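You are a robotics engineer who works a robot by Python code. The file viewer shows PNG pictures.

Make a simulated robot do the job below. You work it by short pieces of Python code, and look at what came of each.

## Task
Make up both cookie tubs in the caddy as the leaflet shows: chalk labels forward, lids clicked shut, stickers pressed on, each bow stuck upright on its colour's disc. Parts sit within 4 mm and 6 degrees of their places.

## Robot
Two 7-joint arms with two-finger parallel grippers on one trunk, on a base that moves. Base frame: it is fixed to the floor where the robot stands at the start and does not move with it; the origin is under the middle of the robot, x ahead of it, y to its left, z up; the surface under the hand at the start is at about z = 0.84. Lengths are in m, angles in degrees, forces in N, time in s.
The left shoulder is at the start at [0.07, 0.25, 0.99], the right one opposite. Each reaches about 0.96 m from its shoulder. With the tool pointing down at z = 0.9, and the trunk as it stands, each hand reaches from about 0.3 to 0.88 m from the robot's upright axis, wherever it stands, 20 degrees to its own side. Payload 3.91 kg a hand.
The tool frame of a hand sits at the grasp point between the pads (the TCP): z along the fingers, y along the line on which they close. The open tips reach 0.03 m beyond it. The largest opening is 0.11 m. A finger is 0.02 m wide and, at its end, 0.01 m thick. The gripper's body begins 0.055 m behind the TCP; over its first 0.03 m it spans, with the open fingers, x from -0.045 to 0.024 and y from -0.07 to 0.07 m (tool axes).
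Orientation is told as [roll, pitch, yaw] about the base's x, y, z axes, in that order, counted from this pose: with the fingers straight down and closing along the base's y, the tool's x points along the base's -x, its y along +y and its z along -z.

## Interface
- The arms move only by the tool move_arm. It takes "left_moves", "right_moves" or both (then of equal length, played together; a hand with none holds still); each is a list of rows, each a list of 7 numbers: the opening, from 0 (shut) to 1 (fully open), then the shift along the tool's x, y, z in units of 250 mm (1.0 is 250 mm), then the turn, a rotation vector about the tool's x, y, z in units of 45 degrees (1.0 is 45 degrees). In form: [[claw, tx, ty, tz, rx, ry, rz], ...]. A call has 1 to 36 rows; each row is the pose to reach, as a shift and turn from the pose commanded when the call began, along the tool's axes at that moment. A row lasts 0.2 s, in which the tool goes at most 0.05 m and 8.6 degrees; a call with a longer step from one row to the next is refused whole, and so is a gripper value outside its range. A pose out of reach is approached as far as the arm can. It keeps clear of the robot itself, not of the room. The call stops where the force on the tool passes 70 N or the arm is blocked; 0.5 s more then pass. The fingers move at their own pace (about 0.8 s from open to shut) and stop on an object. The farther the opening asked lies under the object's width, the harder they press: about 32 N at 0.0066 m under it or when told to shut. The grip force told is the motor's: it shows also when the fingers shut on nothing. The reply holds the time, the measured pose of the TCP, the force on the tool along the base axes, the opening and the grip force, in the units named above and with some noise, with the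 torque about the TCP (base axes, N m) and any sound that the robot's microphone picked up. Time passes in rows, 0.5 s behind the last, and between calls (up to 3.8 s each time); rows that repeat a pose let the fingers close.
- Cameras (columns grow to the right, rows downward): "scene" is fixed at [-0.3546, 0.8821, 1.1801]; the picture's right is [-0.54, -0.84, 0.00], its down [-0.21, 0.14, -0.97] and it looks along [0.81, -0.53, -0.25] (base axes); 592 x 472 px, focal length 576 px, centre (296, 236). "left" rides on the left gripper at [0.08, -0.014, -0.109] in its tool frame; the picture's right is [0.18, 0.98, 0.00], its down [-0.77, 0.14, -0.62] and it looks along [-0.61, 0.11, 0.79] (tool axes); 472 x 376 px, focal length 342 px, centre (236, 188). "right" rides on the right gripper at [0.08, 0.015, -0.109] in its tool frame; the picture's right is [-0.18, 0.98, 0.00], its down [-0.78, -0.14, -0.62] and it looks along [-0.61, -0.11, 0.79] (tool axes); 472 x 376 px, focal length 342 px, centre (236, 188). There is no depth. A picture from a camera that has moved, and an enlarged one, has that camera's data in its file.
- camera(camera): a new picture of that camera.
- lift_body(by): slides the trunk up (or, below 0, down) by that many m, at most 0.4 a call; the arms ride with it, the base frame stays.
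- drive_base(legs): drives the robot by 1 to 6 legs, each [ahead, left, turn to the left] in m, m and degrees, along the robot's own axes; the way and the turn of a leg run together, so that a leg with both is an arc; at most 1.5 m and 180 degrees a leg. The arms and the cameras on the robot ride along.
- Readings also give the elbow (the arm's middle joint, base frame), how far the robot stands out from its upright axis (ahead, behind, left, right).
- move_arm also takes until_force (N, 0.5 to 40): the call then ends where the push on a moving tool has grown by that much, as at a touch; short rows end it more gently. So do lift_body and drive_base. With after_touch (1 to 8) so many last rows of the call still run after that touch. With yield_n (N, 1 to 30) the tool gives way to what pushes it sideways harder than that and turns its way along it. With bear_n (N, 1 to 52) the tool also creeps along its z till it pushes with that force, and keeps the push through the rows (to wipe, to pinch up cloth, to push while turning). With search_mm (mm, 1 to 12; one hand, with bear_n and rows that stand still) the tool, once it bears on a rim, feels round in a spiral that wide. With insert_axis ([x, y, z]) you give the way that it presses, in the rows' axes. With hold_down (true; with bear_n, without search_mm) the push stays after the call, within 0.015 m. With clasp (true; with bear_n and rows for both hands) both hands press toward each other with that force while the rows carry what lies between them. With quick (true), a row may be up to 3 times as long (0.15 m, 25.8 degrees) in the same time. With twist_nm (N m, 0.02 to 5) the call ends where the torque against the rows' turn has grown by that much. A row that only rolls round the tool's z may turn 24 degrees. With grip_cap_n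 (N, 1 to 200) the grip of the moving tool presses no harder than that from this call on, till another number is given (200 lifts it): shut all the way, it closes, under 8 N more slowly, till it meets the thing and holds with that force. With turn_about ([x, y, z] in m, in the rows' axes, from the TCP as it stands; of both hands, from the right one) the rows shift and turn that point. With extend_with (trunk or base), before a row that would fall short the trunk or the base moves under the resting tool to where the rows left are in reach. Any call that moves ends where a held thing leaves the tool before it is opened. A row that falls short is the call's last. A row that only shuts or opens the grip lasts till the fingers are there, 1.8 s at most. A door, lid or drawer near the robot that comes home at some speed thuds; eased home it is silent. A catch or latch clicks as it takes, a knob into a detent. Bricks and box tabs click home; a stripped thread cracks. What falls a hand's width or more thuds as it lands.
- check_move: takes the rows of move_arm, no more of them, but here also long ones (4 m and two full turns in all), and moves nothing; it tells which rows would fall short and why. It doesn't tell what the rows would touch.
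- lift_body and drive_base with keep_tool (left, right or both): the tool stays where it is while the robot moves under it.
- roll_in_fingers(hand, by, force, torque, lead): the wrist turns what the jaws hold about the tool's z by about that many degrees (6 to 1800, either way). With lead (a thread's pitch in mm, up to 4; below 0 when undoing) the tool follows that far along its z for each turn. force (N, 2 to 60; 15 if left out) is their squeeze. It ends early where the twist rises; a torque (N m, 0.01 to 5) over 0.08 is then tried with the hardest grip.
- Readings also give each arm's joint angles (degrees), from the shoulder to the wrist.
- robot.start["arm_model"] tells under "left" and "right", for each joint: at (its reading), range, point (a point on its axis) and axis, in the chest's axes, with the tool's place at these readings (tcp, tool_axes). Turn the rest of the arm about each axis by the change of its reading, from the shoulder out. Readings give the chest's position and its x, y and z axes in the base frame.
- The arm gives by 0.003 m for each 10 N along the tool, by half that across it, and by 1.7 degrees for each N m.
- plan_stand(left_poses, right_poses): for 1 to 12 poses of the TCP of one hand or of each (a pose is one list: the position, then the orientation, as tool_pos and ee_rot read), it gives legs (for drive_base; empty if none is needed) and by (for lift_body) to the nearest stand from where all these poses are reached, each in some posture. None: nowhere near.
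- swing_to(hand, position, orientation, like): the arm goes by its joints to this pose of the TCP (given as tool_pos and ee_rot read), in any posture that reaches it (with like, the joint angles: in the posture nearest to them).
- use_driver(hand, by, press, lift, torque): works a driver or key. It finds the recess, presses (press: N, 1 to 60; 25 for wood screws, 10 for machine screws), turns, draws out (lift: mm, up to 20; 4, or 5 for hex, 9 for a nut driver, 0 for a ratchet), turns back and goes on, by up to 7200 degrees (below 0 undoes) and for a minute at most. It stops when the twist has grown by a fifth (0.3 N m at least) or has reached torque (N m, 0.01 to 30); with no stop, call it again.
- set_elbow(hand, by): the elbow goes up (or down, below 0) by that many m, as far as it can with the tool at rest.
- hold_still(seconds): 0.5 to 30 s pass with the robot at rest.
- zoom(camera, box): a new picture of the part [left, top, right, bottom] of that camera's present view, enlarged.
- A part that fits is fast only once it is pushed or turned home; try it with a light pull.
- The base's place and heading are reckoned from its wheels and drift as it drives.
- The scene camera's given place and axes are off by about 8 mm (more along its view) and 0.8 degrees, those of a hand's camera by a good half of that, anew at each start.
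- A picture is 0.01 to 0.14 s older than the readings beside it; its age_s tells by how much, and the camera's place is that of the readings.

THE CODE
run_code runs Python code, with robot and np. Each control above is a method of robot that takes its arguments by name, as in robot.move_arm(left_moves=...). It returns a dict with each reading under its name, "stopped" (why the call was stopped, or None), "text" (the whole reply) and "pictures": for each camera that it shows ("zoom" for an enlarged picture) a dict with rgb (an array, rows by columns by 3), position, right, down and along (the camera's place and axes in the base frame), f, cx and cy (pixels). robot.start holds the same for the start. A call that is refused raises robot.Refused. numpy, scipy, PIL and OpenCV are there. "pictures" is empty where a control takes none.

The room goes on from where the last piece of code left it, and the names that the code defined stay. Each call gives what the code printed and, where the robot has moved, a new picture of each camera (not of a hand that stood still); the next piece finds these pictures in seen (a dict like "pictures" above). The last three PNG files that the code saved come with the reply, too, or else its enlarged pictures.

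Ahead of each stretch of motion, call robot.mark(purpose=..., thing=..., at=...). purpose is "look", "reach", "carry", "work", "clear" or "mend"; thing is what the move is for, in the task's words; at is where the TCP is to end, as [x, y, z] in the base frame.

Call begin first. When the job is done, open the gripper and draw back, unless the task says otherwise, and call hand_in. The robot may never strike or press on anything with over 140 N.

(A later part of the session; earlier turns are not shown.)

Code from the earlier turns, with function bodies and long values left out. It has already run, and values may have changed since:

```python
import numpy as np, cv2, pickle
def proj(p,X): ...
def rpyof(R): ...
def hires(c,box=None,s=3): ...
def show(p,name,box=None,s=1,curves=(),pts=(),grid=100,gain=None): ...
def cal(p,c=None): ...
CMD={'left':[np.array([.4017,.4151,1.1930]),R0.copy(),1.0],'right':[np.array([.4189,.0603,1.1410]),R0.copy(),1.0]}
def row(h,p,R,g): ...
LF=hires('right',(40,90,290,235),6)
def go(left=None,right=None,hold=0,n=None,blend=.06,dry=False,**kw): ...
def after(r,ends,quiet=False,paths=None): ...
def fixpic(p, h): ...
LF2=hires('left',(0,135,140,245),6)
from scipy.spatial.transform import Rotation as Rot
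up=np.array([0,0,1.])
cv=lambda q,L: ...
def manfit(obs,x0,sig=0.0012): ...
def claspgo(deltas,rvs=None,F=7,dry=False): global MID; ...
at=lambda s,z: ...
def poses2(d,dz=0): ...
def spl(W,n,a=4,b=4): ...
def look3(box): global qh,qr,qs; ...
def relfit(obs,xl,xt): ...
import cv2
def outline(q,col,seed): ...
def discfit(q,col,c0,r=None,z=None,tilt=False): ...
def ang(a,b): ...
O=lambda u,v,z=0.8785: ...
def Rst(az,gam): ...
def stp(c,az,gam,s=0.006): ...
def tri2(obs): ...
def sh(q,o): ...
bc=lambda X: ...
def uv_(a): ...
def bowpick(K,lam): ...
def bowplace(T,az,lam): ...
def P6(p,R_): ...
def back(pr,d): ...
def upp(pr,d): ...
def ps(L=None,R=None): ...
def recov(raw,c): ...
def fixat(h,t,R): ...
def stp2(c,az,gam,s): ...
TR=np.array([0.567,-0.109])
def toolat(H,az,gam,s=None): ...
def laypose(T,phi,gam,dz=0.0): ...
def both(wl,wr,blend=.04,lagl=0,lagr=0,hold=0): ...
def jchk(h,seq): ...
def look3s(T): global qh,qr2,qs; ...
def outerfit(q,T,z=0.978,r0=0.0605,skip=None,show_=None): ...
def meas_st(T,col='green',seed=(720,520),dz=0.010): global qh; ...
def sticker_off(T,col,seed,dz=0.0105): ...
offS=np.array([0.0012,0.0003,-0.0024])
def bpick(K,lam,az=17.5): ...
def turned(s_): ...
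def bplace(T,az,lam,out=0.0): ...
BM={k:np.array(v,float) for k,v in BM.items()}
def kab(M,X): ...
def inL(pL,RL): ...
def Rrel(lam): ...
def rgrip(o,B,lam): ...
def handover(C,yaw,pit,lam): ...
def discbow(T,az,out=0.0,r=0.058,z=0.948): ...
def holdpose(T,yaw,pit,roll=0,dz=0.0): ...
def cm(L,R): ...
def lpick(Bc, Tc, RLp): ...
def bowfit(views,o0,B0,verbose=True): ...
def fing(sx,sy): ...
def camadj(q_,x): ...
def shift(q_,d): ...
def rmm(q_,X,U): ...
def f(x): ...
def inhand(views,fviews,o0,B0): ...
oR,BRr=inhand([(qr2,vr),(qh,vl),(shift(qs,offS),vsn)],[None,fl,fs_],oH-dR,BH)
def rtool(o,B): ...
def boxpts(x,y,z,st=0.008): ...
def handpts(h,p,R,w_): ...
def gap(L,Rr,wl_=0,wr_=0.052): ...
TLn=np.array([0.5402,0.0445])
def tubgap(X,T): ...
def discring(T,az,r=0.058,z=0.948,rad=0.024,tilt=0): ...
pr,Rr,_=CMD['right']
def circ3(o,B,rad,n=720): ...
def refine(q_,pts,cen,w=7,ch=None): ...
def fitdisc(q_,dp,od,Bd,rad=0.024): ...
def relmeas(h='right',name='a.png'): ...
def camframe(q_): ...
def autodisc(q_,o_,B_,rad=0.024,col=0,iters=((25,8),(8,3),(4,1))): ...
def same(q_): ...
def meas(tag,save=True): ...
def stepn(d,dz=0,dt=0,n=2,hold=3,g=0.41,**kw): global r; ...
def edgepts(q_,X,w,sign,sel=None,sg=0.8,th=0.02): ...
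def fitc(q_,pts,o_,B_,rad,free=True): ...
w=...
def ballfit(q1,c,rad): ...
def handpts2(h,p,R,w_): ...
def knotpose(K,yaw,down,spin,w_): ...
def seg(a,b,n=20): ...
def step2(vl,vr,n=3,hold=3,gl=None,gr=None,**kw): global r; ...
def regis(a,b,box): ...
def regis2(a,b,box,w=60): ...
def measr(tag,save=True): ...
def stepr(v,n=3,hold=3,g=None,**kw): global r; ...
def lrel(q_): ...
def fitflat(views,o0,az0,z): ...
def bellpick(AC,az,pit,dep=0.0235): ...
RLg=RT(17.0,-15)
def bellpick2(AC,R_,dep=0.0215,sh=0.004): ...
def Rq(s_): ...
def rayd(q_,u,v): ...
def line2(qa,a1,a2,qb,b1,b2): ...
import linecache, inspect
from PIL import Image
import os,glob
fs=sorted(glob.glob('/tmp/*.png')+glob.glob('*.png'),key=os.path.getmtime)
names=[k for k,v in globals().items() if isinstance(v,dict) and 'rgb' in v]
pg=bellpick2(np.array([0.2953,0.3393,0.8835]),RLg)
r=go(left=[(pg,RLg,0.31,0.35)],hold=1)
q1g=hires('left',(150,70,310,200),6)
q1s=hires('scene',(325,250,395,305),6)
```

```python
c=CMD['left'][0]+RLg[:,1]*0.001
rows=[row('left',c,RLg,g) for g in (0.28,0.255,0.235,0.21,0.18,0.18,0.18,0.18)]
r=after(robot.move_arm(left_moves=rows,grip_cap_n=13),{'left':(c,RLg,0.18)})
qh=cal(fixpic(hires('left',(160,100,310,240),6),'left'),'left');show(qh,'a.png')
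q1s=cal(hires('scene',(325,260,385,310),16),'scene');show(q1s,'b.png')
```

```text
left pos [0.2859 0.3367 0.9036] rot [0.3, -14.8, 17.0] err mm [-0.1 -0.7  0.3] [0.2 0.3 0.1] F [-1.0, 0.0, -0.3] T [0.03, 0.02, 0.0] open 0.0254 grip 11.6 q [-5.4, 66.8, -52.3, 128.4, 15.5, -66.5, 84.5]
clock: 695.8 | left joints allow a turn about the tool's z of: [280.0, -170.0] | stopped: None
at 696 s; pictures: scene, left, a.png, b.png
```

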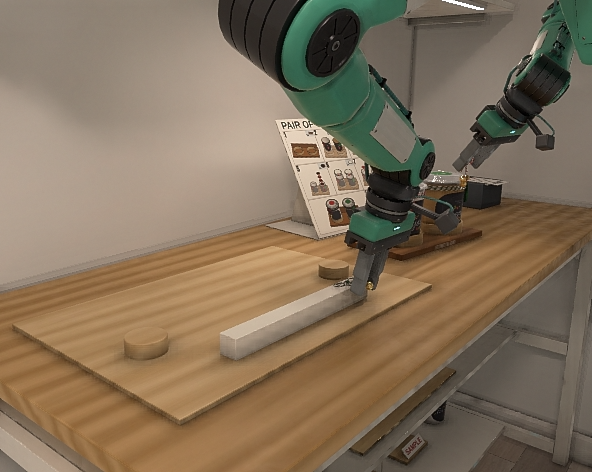

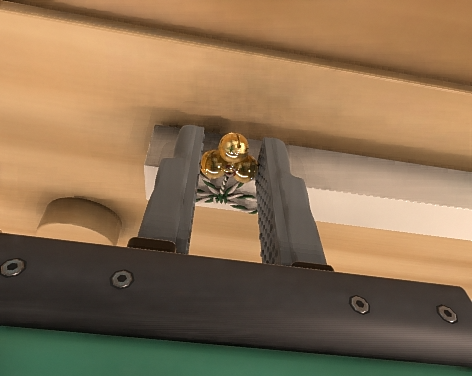

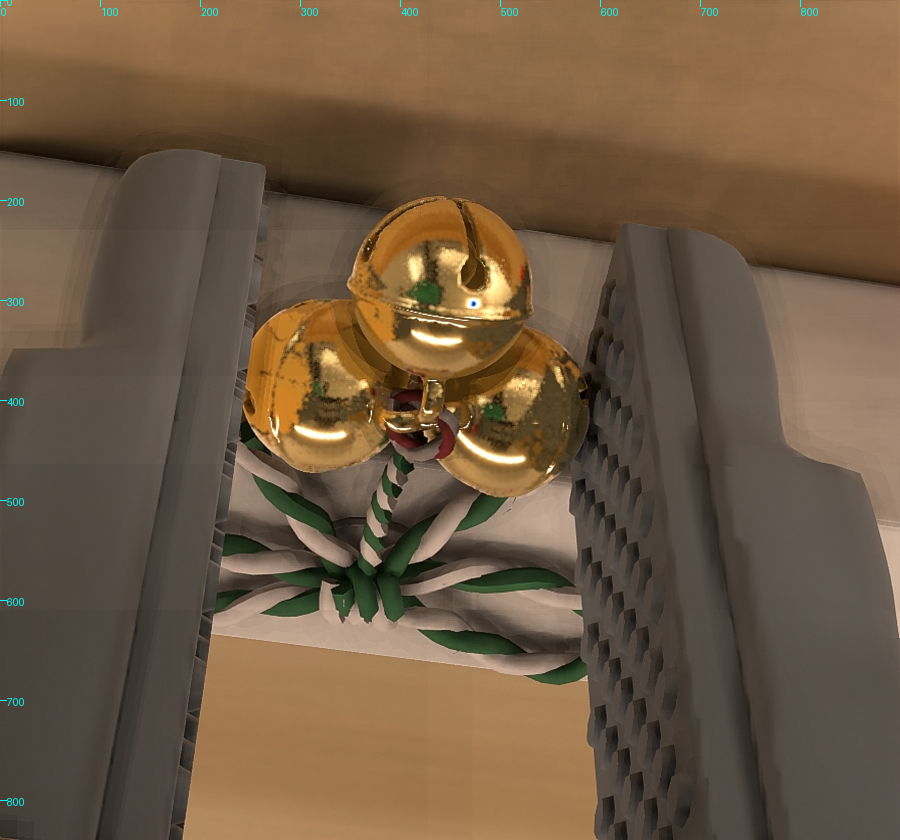

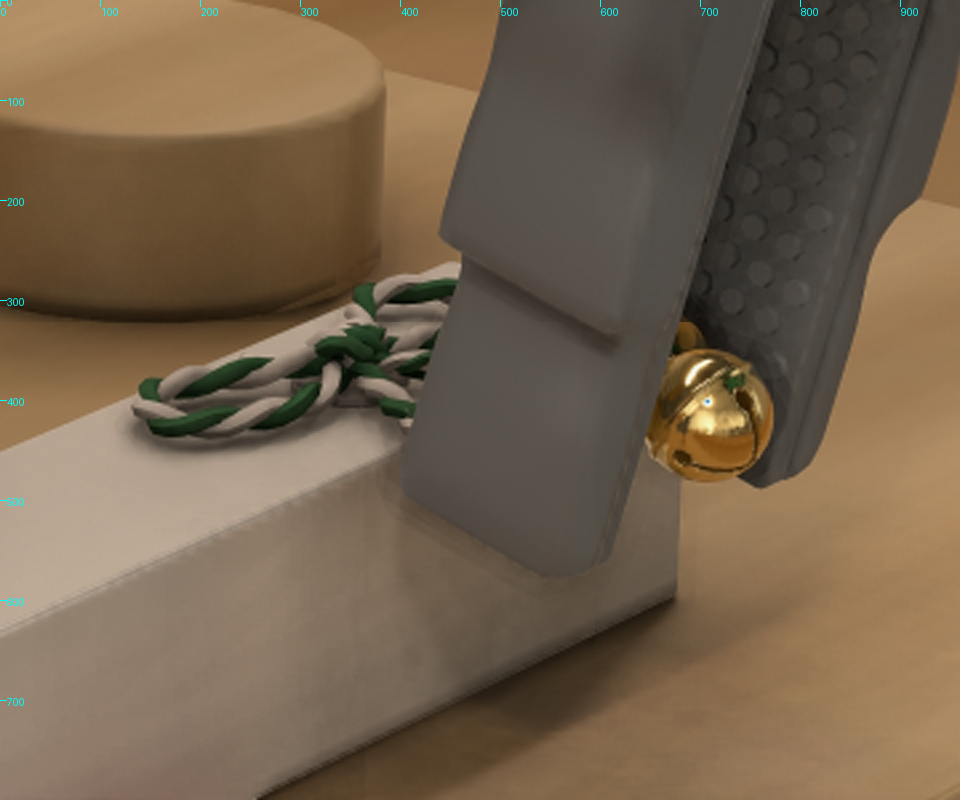

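```python
qh_g0=qh;q1s_g0=q1s
robot.mark(purpose='carry',thing='green bow, off the bar',at=list(map(float,CMD['left'][0]+up*0.012)))
c=CMD['left'][0].copy()
sl=[(c+up*d,RLg,0.18) for d in (0.001,0.003,0.005,0.005,0.005,0.005)]
r=after(robot.move_arm(left_moves=[row('left',*x) for x in sl]),{'left':sl[-1]})
print([l for l in r['text'].split('\n') if not l.startswith(('left','right','chest','trunk','robot','stands','clock'))])
qh=cal(fixpic(hires('left',(160,100,310,240),6),'left'),'left');show(qh,'a.png')
q1s=cal(hires('scene',(325,260,385,310),16),'scene');show(q1s,'b.png')
```

```text
left pos [0.2867 0.3362 0.9092] rot [0.3, -14.8, 17.0] err mm [ 0.7 -1.1  0.9] [0.2 0.3 0.1] F [1.1, 0.5, -0.6] T [-0.01, -0.02, 0.0] open 0.0254 grip 11.9 q [-5.3, 67.4, -52.0, 129.2, 15.9, -66.8, 84.6]
clock: 697.1 | left joints allow a turn about the tool's z of: [280.0, -170.0] | stopped: None
[]
at 697 s; pictures: scene, left, a.png, b.png
```

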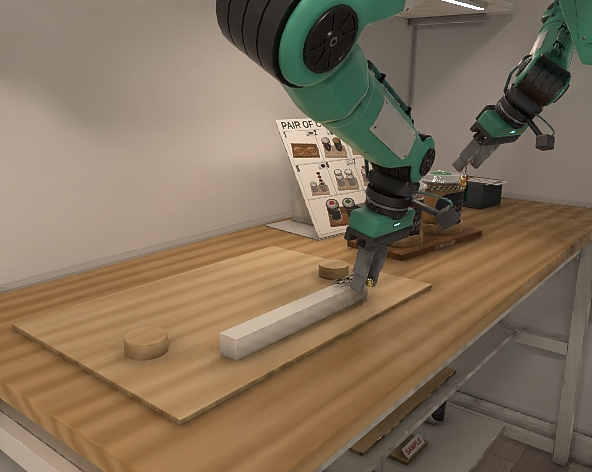

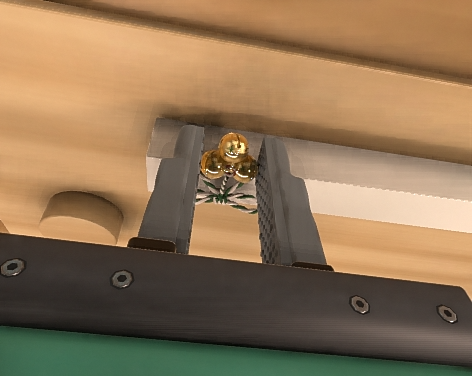

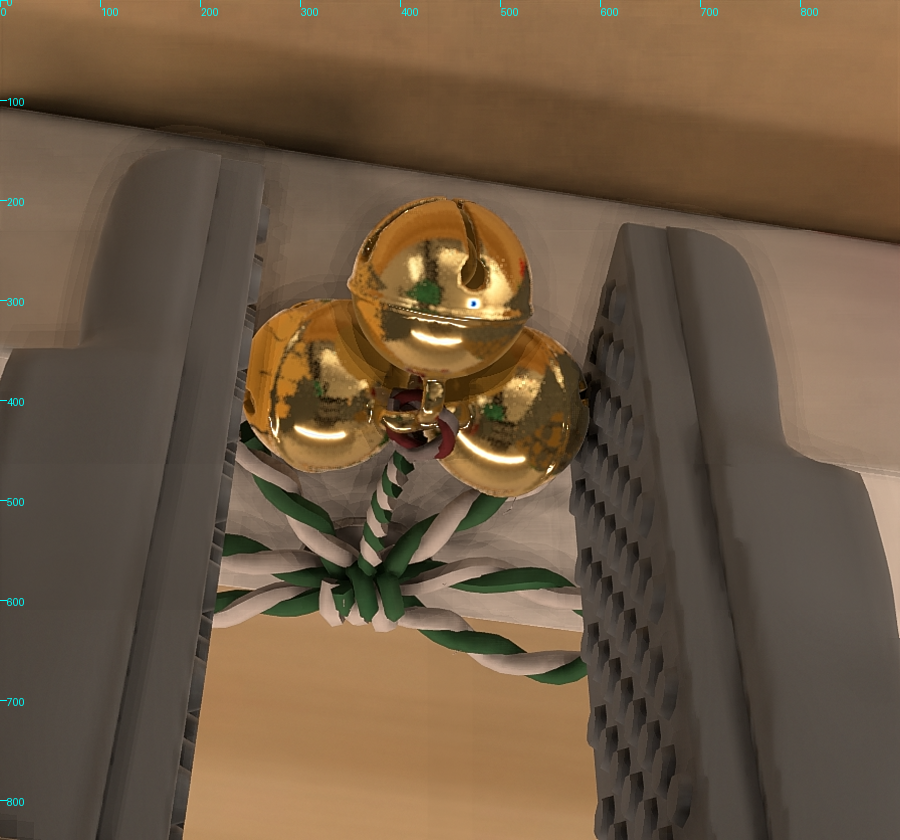

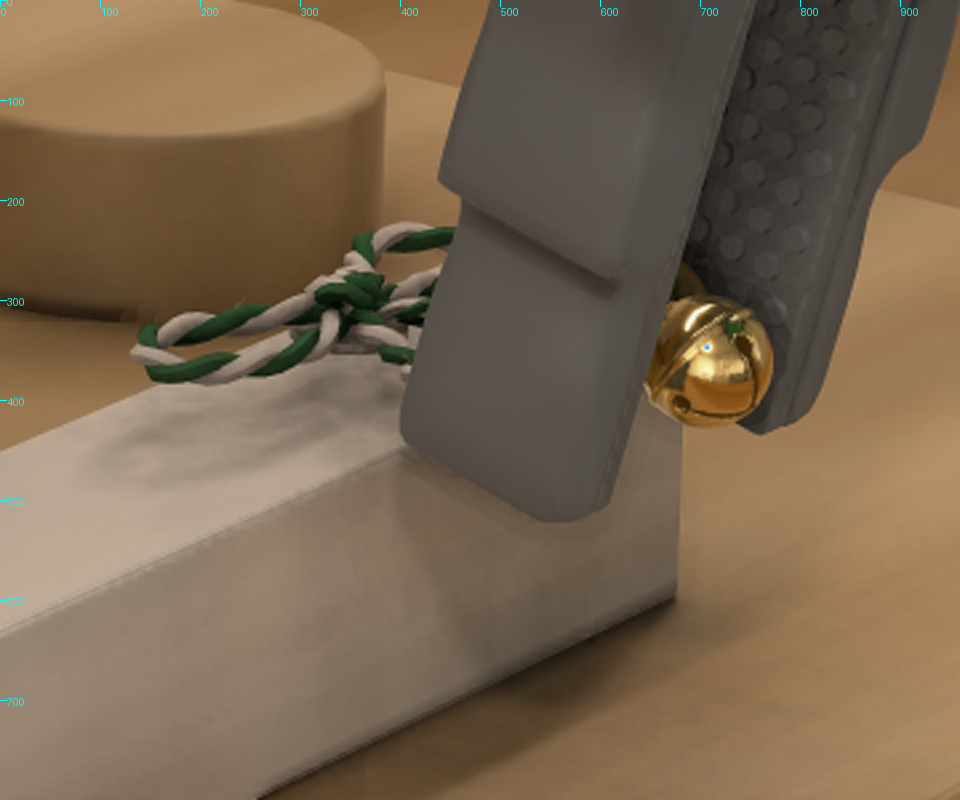

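```python
ks=sorted([int(k[4:]) for k in linecache.cache if k.startswith('code') and k[4:].isdigit()])
print(ks[-5:])
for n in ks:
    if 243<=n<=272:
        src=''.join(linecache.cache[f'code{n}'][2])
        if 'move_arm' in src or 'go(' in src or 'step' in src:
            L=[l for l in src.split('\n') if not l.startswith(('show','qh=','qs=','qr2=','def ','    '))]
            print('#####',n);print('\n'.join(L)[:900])
```

```text
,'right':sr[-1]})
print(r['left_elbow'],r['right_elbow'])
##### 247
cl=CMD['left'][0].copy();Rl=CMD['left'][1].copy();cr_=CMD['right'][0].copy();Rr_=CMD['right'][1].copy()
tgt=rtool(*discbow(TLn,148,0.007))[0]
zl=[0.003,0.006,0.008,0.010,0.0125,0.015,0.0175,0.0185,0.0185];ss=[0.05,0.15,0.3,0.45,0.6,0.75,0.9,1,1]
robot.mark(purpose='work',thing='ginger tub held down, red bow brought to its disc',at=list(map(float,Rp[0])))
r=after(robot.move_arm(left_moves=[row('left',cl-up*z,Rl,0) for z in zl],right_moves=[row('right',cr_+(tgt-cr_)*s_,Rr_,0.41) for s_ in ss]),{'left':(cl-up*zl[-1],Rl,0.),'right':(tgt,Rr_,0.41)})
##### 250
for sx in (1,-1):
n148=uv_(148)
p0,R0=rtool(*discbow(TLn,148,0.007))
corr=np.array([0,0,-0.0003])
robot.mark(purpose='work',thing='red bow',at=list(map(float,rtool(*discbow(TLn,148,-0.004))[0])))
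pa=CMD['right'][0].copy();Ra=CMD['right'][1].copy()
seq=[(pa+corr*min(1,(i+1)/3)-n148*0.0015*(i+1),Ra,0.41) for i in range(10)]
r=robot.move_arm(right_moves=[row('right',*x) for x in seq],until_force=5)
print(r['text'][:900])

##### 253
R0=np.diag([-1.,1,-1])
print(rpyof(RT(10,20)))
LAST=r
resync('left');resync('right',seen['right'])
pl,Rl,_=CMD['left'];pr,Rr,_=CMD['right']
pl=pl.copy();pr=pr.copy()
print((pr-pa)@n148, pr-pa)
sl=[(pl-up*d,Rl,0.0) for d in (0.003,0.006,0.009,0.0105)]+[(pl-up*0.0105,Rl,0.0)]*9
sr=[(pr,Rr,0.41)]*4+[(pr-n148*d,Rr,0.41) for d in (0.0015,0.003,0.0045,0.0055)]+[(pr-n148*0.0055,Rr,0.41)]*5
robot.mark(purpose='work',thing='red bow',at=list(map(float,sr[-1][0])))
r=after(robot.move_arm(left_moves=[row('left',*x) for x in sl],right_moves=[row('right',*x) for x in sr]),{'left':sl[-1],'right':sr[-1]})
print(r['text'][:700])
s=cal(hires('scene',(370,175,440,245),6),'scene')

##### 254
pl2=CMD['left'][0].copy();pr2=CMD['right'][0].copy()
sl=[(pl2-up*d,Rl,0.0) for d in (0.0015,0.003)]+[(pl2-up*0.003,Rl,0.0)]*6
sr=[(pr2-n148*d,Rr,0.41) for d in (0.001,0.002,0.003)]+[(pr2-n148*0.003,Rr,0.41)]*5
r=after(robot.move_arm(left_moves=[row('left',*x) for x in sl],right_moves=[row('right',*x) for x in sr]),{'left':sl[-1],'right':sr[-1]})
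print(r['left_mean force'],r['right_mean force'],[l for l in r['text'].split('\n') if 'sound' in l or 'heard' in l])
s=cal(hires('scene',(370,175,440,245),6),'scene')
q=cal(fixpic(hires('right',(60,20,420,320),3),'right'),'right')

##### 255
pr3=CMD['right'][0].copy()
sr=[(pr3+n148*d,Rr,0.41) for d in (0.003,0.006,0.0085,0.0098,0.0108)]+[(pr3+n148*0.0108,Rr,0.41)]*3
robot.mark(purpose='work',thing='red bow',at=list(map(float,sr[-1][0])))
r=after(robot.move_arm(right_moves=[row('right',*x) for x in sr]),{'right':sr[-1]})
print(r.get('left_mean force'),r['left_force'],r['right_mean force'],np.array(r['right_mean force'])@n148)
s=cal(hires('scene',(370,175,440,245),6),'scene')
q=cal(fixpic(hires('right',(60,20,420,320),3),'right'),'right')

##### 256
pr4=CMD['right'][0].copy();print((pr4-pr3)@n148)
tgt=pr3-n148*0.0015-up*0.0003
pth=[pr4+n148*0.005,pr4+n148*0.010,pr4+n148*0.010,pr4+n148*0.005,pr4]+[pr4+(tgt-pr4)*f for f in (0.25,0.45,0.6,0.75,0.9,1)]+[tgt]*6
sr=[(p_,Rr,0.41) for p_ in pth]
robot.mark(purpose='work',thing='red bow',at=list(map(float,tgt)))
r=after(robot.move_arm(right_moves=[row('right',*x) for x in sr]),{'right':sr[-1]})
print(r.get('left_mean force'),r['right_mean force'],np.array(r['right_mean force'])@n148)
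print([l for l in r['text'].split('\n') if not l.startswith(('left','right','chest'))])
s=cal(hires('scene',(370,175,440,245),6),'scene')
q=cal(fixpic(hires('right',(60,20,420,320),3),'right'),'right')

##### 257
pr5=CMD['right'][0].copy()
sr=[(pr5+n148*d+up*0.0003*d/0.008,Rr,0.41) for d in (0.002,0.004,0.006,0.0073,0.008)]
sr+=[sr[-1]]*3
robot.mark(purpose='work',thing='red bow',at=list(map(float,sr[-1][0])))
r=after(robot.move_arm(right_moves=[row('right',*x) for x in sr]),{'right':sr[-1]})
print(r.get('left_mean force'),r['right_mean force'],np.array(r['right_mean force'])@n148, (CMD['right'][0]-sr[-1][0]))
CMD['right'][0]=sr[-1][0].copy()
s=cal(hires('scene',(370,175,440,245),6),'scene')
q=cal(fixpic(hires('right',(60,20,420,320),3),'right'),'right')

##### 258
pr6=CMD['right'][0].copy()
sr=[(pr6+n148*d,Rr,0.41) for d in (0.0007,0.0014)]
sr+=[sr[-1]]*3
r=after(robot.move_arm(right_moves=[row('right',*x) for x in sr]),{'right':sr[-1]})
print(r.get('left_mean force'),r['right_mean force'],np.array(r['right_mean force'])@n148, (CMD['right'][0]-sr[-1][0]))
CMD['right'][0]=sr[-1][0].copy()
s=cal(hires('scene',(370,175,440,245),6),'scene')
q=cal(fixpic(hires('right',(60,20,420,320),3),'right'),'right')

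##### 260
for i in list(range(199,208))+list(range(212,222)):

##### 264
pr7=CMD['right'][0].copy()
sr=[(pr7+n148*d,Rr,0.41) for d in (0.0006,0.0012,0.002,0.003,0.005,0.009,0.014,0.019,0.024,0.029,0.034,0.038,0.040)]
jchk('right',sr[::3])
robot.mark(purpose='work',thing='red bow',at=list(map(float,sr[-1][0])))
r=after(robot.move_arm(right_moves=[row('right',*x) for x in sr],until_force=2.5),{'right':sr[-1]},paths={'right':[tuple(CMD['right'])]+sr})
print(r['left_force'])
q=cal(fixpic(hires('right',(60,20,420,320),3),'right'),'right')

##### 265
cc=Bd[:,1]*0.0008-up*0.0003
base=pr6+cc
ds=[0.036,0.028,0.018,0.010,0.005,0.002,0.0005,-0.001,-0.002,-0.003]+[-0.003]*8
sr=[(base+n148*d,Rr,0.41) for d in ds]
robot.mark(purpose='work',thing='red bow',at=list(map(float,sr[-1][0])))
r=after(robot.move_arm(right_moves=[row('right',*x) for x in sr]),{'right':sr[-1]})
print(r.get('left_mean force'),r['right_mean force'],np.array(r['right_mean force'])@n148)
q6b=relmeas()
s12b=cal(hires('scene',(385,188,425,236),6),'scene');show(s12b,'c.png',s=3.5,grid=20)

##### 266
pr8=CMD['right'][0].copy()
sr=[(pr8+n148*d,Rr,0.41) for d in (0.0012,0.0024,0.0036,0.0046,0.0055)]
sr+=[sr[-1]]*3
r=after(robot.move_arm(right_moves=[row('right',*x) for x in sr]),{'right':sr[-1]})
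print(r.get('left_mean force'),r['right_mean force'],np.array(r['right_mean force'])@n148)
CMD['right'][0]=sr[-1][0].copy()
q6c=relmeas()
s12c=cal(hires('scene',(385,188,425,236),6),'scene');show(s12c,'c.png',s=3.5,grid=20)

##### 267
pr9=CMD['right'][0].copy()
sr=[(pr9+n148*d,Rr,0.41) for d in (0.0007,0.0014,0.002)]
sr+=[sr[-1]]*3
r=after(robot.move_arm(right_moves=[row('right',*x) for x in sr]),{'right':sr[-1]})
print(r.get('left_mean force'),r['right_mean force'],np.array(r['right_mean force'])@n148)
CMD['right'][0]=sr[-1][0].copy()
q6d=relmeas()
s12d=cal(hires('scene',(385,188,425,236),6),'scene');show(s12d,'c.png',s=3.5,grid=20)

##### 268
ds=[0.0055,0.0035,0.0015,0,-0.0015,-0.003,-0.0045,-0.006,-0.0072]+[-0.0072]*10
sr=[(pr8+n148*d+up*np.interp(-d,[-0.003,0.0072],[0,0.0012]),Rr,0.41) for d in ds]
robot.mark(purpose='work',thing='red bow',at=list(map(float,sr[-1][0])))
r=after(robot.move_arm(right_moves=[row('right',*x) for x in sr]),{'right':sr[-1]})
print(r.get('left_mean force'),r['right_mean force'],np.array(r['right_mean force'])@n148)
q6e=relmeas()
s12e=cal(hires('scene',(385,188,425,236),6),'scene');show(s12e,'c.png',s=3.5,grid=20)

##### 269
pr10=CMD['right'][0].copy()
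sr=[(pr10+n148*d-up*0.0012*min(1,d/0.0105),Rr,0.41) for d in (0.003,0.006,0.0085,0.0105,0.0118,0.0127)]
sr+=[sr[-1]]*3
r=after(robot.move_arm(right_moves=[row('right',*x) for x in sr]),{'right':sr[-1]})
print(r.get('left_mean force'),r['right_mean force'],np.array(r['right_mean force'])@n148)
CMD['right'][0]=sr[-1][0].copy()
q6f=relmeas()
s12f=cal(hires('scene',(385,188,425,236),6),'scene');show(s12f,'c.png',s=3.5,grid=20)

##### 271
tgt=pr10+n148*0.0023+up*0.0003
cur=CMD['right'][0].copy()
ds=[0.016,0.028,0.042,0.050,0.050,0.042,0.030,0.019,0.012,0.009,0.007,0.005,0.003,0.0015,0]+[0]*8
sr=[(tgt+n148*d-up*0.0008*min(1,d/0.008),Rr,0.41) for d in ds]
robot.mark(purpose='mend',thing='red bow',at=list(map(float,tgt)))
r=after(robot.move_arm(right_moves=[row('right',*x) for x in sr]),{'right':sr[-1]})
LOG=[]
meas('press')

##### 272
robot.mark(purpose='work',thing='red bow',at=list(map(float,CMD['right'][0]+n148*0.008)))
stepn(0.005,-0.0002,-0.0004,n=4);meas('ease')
at 697 s; pictures: none, as the robot has not moved
```

```python
print(ks[-5:])
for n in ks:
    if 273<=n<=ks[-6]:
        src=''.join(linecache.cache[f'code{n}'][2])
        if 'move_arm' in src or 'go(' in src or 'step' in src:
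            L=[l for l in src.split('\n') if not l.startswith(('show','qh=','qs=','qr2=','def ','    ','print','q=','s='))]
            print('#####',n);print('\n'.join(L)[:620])
```

```text
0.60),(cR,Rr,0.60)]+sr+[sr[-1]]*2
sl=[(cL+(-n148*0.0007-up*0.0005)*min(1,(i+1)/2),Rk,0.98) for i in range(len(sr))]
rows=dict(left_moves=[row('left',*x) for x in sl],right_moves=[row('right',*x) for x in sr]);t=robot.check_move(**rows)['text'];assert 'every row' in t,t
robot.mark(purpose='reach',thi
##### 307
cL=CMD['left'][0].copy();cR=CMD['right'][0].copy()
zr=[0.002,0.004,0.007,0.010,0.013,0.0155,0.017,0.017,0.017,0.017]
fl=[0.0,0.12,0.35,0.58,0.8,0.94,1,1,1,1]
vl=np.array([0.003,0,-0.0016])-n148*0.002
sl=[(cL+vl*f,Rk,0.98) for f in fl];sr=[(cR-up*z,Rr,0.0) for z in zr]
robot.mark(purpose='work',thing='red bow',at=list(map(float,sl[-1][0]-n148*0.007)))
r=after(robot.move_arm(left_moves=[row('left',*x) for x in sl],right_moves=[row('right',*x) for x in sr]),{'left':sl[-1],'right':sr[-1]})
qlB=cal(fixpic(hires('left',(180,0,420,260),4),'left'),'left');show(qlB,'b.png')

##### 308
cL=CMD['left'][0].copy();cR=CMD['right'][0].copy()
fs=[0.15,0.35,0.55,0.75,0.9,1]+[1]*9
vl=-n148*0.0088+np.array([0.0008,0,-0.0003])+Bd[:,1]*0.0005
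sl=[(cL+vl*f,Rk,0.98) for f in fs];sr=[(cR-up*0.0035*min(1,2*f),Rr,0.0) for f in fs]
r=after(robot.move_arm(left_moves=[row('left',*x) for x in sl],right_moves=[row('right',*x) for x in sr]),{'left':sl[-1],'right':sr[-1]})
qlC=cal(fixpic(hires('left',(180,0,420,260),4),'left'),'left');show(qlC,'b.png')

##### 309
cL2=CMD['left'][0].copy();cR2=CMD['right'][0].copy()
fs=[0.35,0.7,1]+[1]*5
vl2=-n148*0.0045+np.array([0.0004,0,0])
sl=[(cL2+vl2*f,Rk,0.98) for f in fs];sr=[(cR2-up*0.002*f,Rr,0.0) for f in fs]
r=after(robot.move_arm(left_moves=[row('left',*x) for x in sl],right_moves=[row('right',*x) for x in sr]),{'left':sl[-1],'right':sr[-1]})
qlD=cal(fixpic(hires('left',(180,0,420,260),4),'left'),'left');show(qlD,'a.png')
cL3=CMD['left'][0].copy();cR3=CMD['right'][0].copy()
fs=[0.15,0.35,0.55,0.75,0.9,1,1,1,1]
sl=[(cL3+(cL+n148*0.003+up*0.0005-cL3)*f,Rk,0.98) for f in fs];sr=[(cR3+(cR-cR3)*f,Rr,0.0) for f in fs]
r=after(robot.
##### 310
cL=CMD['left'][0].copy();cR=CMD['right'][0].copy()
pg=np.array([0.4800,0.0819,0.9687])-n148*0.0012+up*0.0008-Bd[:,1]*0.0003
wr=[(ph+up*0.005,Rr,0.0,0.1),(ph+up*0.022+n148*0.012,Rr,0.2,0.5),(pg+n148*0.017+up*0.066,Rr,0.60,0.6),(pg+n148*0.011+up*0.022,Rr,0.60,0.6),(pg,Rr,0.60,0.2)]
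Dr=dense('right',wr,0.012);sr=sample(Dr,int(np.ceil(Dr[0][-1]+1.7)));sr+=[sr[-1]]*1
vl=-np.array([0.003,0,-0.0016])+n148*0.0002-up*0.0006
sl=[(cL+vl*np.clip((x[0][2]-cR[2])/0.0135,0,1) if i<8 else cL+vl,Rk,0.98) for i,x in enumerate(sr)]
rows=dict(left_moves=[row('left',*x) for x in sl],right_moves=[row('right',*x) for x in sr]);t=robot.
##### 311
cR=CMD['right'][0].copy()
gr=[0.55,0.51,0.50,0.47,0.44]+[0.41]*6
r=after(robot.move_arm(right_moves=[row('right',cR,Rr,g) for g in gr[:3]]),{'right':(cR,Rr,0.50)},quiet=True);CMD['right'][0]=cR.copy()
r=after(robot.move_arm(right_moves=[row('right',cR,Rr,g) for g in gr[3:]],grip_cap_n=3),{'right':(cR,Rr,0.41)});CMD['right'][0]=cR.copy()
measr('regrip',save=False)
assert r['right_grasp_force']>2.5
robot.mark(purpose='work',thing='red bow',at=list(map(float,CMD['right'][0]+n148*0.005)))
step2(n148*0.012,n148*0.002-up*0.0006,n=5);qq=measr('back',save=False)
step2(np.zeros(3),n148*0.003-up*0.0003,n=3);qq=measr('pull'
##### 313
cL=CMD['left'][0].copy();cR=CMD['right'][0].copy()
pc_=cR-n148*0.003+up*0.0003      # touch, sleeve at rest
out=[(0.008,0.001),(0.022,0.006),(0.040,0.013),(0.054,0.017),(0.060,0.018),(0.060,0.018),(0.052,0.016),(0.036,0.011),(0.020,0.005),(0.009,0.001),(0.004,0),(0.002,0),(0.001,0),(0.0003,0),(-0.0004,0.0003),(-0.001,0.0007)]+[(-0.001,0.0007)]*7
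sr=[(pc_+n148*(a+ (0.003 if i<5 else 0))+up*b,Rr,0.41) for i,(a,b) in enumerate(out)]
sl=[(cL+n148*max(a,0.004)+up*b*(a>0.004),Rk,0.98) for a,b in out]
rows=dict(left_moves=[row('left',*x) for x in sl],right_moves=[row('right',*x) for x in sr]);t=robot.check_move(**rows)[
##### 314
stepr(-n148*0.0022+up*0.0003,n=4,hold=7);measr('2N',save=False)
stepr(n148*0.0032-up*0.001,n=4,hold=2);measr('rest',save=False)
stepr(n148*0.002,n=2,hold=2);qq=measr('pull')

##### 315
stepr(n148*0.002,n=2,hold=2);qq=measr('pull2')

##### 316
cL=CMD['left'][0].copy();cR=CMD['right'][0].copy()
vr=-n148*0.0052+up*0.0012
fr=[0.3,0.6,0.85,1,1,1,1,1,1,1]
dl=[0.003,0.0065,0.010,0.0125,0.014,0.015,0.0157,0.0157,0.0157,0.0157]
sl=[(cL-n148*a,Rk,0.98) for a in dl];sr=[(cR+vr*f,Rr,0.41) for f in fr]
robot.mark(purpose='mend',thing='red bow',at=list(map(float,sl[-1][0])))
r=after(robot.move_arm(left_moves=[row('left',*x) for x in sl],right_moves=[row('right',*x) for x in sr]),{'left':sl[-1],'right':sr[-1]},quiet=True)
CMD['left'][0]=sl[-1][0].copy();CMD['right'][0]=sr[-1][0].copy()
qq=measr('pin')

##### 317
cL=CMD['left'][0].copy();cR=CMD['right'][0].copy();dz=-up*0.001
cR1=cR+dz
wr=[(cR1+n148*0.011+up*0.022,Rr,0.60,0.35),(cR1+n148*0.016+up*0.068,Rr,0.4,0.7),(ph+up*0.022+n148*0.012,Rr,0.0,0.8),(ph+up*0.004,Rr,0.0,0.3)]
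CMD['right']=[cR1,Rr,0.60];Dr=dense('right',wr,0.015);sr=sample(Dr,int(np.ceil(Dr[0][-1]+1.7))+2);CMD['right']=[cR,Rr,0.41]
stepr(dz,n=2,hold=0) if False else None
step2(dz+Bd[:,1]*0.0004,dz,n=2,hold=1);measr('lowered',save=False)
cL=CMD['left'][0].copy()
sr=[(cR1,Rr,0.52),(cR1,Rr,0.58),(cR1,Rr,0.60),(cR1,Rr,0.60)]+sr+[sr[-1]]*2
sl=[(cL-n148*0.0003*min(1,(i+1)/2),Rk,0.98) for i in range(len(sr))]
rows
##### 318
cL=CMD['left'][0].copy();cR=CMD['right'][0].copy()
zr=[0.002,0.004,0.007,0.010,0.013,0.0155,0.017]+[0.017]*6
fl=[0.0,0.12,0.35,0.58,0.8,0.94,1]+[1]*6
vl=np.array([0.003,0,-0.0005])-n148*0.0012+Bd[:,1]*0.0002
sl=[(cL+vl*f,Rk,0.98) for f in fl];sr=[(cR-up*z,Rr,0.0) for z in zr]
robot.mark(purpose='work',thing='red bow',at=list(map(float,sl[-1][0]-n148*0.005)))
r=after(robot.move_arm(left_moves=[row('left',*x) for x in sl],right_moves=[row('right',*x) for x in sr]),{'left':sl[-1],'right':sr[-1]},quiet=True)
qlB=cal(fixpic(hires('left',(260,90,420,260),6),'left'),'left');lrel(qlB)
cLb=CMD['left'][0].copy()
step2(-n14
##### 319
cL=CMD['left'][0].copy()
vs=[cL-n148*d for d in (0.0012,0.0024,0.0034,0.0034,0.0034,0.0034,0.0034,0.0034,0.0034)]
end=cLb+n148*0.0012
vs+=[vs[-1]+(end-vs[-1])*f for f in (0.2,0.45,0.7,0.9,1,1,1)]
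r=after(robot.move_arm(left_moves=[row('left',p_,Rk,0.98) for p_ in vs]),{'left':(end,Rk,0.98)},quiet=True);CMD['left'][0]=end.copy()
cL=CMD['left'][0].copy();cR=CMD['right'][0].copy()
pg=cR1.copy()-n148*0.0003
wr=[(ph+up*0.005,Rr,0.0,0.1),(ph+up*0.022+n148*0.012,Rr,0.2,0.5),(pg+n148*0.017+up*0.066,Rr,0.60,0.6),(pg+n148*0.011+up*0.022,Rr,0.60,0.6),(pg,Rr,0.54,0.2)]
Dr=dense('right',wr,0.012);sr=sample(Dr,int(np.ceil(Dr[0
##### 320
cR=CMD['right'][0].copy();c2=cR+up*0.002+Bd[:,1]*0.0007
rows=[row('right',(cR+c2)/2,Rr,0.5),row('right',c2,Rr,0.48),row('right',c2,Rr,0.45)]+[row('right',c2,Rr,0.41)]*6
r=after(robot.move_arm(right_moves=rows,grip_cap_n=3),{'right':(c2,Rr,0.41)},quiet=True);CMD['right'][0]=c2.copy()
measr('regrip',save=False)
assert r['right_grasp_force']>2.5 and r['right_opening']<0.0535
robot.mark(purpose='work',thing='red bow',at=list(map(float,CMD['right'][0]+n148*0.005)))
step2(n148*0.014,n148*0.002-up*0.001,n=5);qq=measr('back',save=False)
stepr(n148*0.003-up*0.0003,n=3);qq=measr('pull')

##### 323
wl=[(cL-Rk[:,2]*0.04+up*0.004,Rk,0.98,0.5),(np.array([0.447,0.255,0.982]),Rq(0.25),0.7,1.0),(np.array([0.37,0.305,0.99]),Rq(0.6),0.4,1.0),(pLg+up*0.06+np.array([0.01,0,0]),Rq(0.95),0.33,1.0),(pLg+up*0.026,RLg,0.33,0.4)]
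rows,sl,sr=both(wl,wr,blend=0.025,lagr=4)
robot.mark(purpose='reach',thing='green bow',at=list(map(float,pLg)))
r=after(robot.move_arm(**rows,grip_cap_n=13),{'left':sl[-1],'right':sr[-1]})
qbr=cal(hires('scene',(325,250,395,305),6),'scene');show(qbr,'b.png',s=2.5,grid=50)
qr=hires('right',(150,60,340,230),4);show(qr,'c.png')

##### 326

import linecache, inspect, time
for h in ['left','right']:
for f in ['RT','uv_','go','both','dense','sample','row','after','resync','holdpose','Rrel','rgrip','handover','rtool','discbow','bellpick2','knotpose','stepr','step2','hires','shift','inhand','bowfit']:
at 697 s; pictures: none, as the robot has not moved
```

```python
def crop(im,b,s): return cv2.resize(im[b[1]:b[3],b[0]:b[2]],None,fx=s,fy=s,interpolation=cv2.INTER_CUBIC)
def bright(im,g=0.6): return (255*(im/255.)**g).astype(np.uint8)
A_=np.hstack([crop(LF['rgb'],(695,180,795,280),6),crop(LF['rgb'],(250,125,350,225),6)])
B_=np.hstack([crop(LF['rgb'],(1260,355,1360,455),6),crop(LF['rgb'],(1035,305,1135,405),6)])
Image.fromarray(bright(np.vstack([A_,B_]))).save('/tmp/a.png')
Image.fromarray(bright(np.hstack([crop(LF['rgb'],(60,515,180,635),5),crop(LF2['rgb'],(70,510,210,630),5)]))).save('/tmp/b.png')
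```

```text
at 697 s; pictures: a.png, b.png
```

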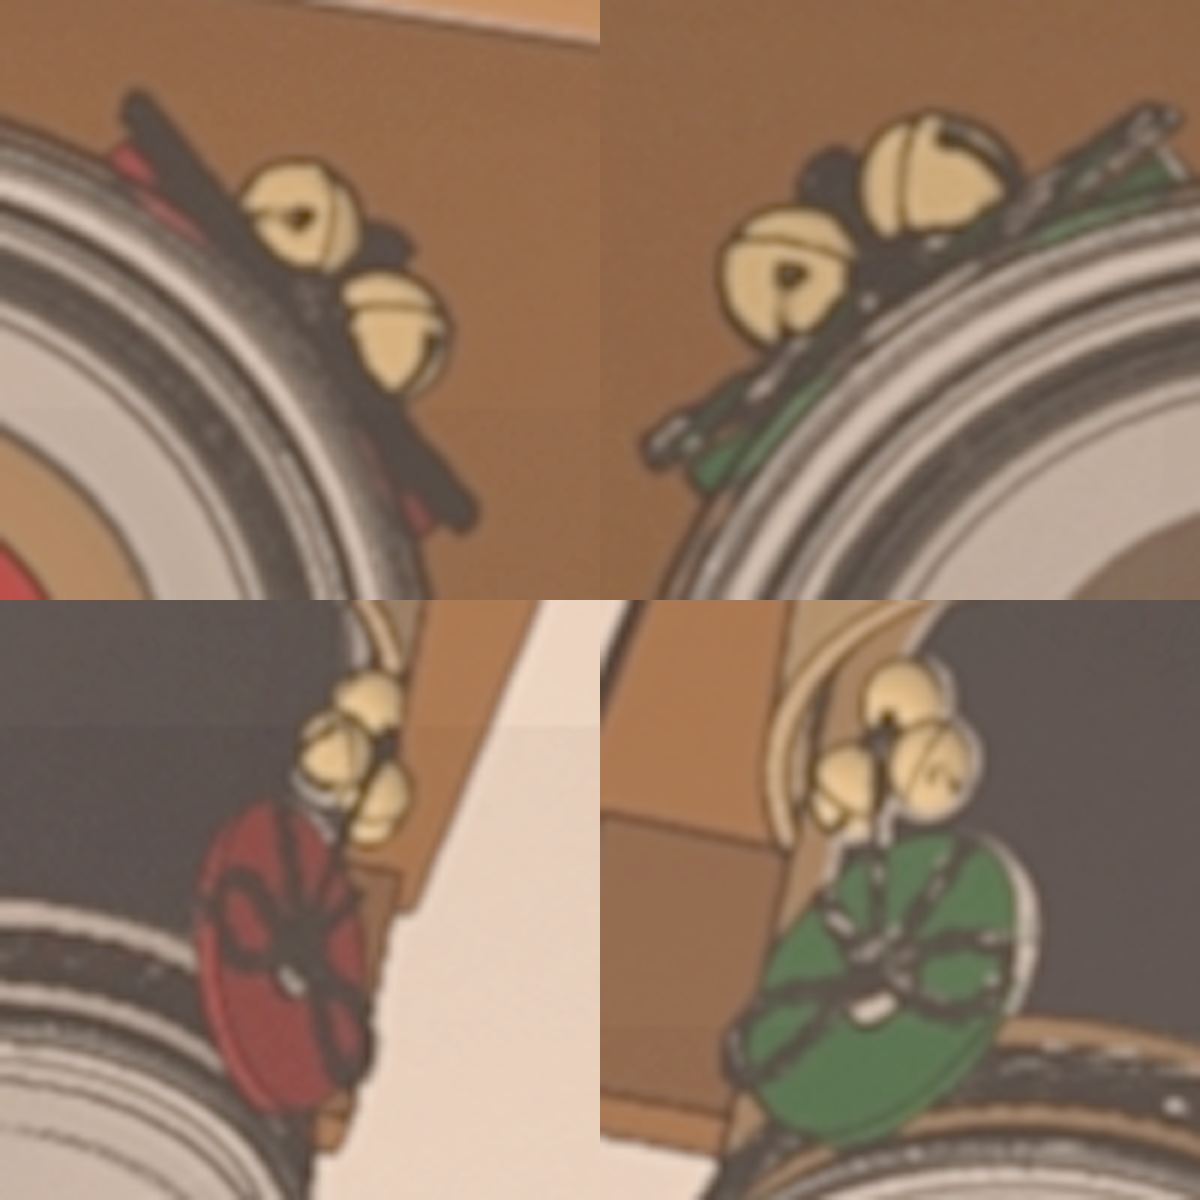

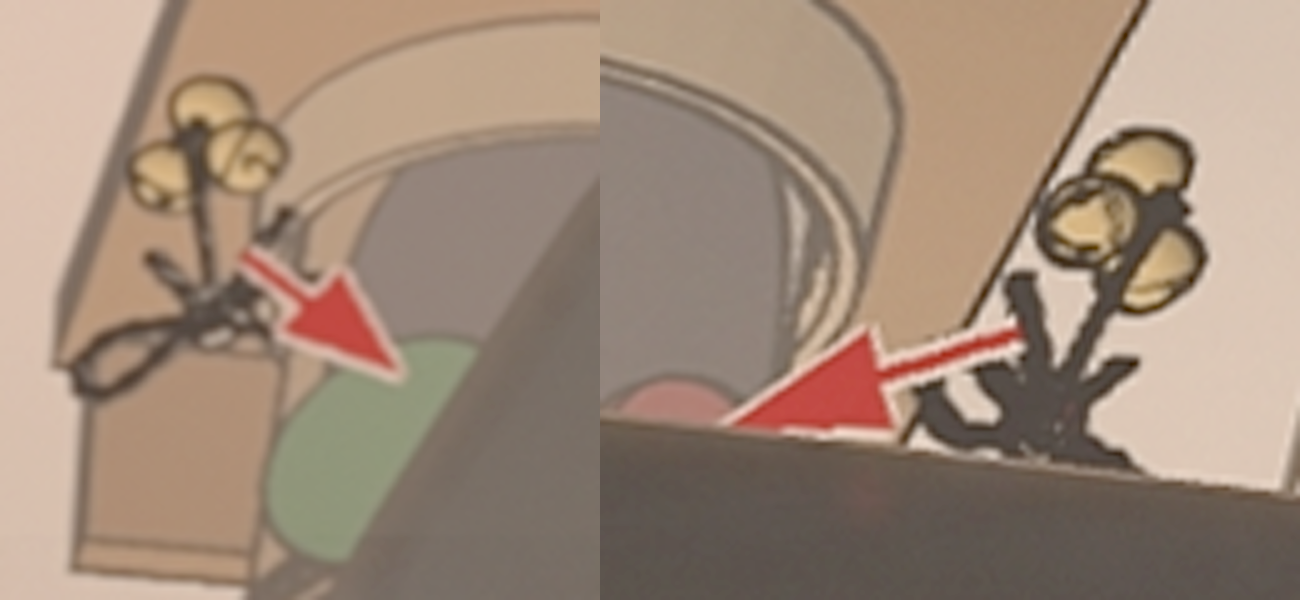

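```python
print({k:np.round(v*1e3,1) for k,v in BM.items()}); print(offS,oR,np.round(BRr,3),np.round(rpyof(Rr),1))
pR,RR=CMD['right'][:2]
qA=cal(fixpic(hires('right',(170,45,320,215),6),'right'),'right')
o0=pR+RR@oR;B0=RR@BRr
show(qA,'a.png',pts=proj(qA,np.array([o0+B0@BM[k] for k in BM])))
qB=cal(hires('scene',(445,148,485,196),20),'scene')
show(qB,'b.png',pts=proj(qB,np.array([o0-offS+B0@BM[k] for k in BM])))
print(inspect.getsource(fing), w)
```

```text
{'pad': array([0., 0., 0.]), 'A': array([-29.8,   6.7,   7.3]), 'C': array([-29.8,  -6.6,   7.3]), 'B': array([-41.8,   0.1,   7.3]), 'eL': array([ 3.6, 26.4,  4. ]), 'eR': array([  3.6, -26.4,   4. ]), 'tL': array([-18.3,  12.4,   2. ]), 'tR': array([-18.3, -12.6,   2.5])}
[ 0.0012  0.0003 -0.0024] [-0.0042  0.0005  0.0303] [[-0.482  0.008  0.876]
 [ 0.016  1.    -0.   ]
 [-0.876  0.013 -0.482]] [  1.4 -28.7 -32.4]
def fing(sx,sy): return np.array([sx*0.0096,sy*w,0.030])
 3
at 697 s; pictures: a.png, b.png
```

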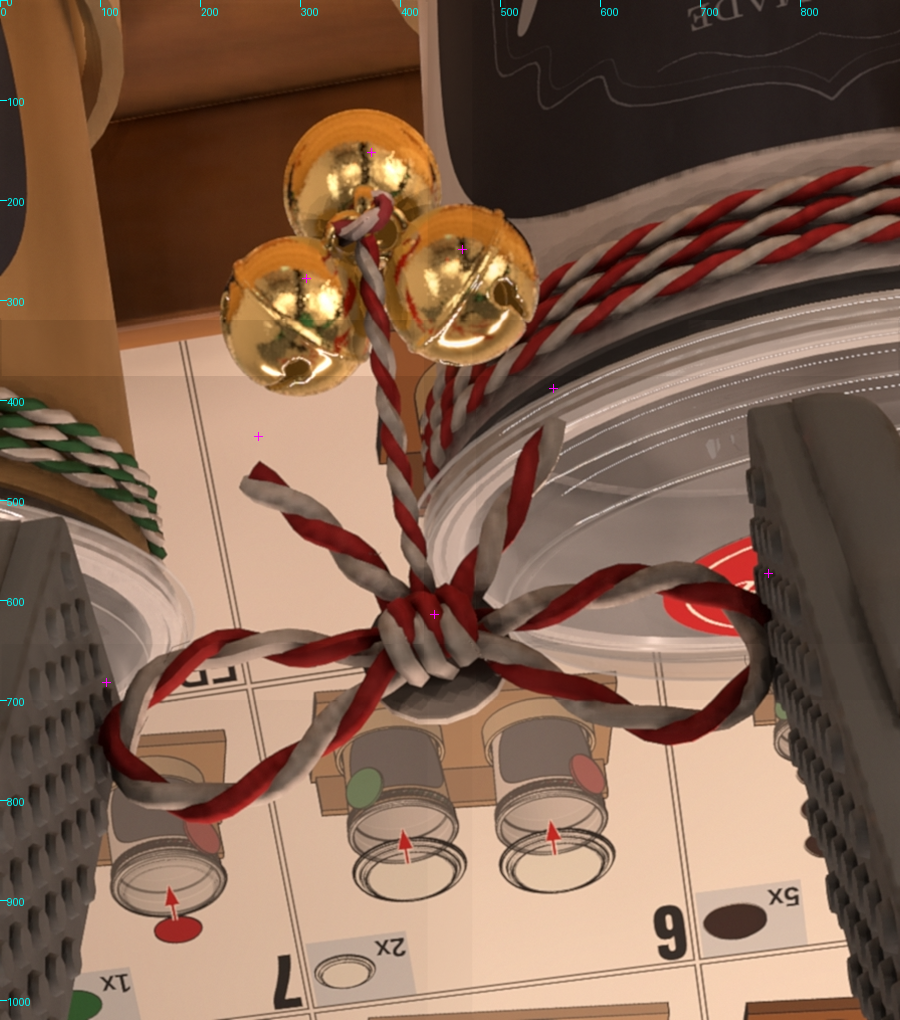

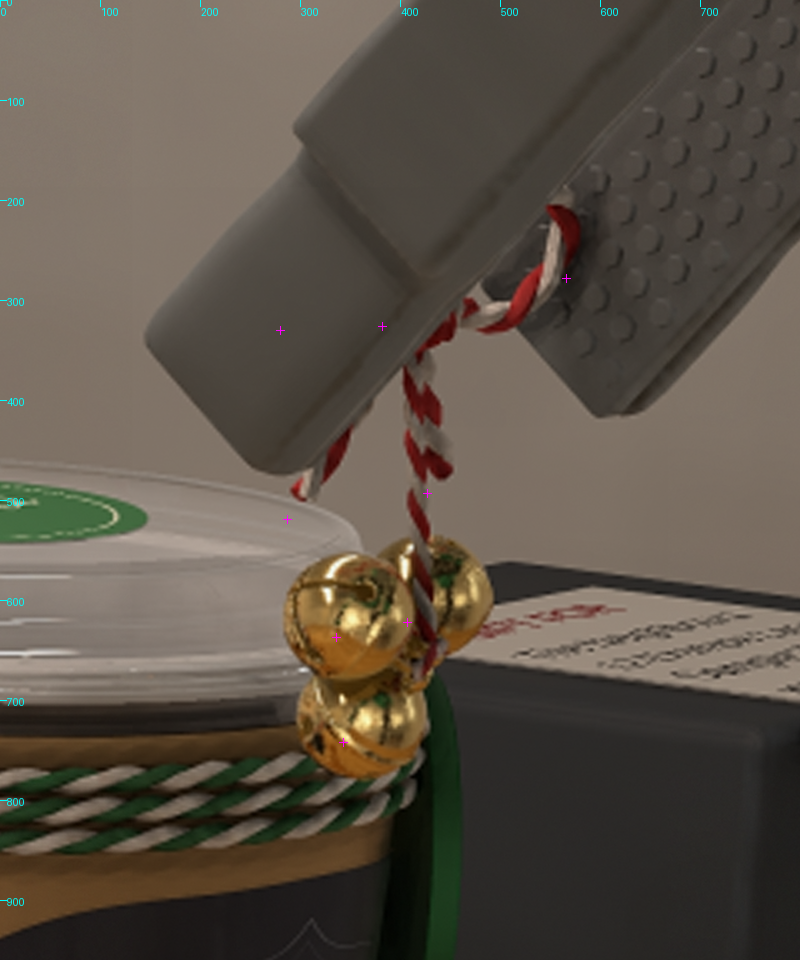

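```python
print({k:np.round(proj(qA,o0+B0@BM[k])[0]) for k in BM});print({k:np.round(proj(qB,o0-offS+B0@BM[k])[0]) for k in BM})
w=0.0519/2+0.0008
for sx in(1,-1):
    for sy in (1,-1): X=pR+RR@fing(sx,sy);print(sx,sy,np.round(proj(qA,X)[0]),np.round(proj(qB,X-offS)[0]))
vA={'C':(299,316),'A':(462,285),'B':(363,187),'tR':(250,477),'tL':(550,425),'eR':(103,737),'eL':(773,632)}
vB={'A':(349,615),'C':(432,595),'B':(362,714),'tL':(302,497),'tR':(443,473)}
oRn,BRn=inhand([(qA,vA),(shift(qB,offS),vB)],[None,None],o0,B0)
print(oRn,np.round(BRn,3),'\nchange',BRr.T@(oRn-oR),Rot.from_matrix(BRr.T@BRn).as_rotvec(degrees=True))
```

```text
{'pad': array([434., 615.]), 'A': array([463., 250.]), 'C': array([306., 278.]), 'B': array([371., 153.]), 'eL': array([769., 573.]), 'eR': array([106., 683.]), 'tL': array([554., 388.]), 'tR': array([259., 437.])}
{'pad': array([383., 326.]), 'A': array([336., 638.]), 'C': array([408., 623.]), 'B': array([343., 742.]), 'eL': array([280., 330.]), 'eR': array([567., 278.]), 'tL': array([288., 519.]), 'tR': array([427., 494.])}
1 1 [748. 410.] [328. 448.]
1 -1 [ 62. 519.] [615. 399.]
-1 1 [764. 625.] [207. 307.]
-1 -1 [124. 720.] [496. 264.]
[ -1.2  -0.7   4.4 -12.2  30.  -22.2  -0.6  -0.4   1.8] [ 0.1 -0.  -0.9  0.8  0.1 -0.6  0.5  0.3  0.5  1.4 -0.6 -0.5  0.  -1.7  1.1 -0.5 -1.9  1.   0.8  1.8 -1.  -0.5  0.2 -1.4 -0.3 -0.2  0.9]
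[-0.0061  0.      0.0261] [[-0.51  -0.004  0.86 ]
 [ 0.026  0.999  0.02 ]
 [-0.86   0.033 -0.509]] 
change [ 0.0046 -0.0006  0.0004] [-1.1432  1.8315  0.6313]
at 697 s; pictures: none, as the robot has not moved
```

```python
og_,Bg_=discbow(TR,231.3)
qG=cal(hires('scene',(450,172,482,210),26),'scene')
show(qG,'a.png',curves=[proj(qG,circ3(og_-offS,Bg_,0.024,90))])
qG2=cal(fixpic(hires('right',(40,65,100,150),11),'right'),'right')
show(qG2,'b.png',curves=[proj(qG2,circ3(og_,Bg_,0.024,90))])
or_,Br_=discbow(TLn,148)
qG3=cal(fixpic(hires('right',(325,20,395,100),11),'right'),'right')
show(qG3,'c.png',curves=[proj(qG3,circ3(or_,Br_,0.024,90))])
```

```text
at 697 s; pictures: a.png, b.png, c.png
```

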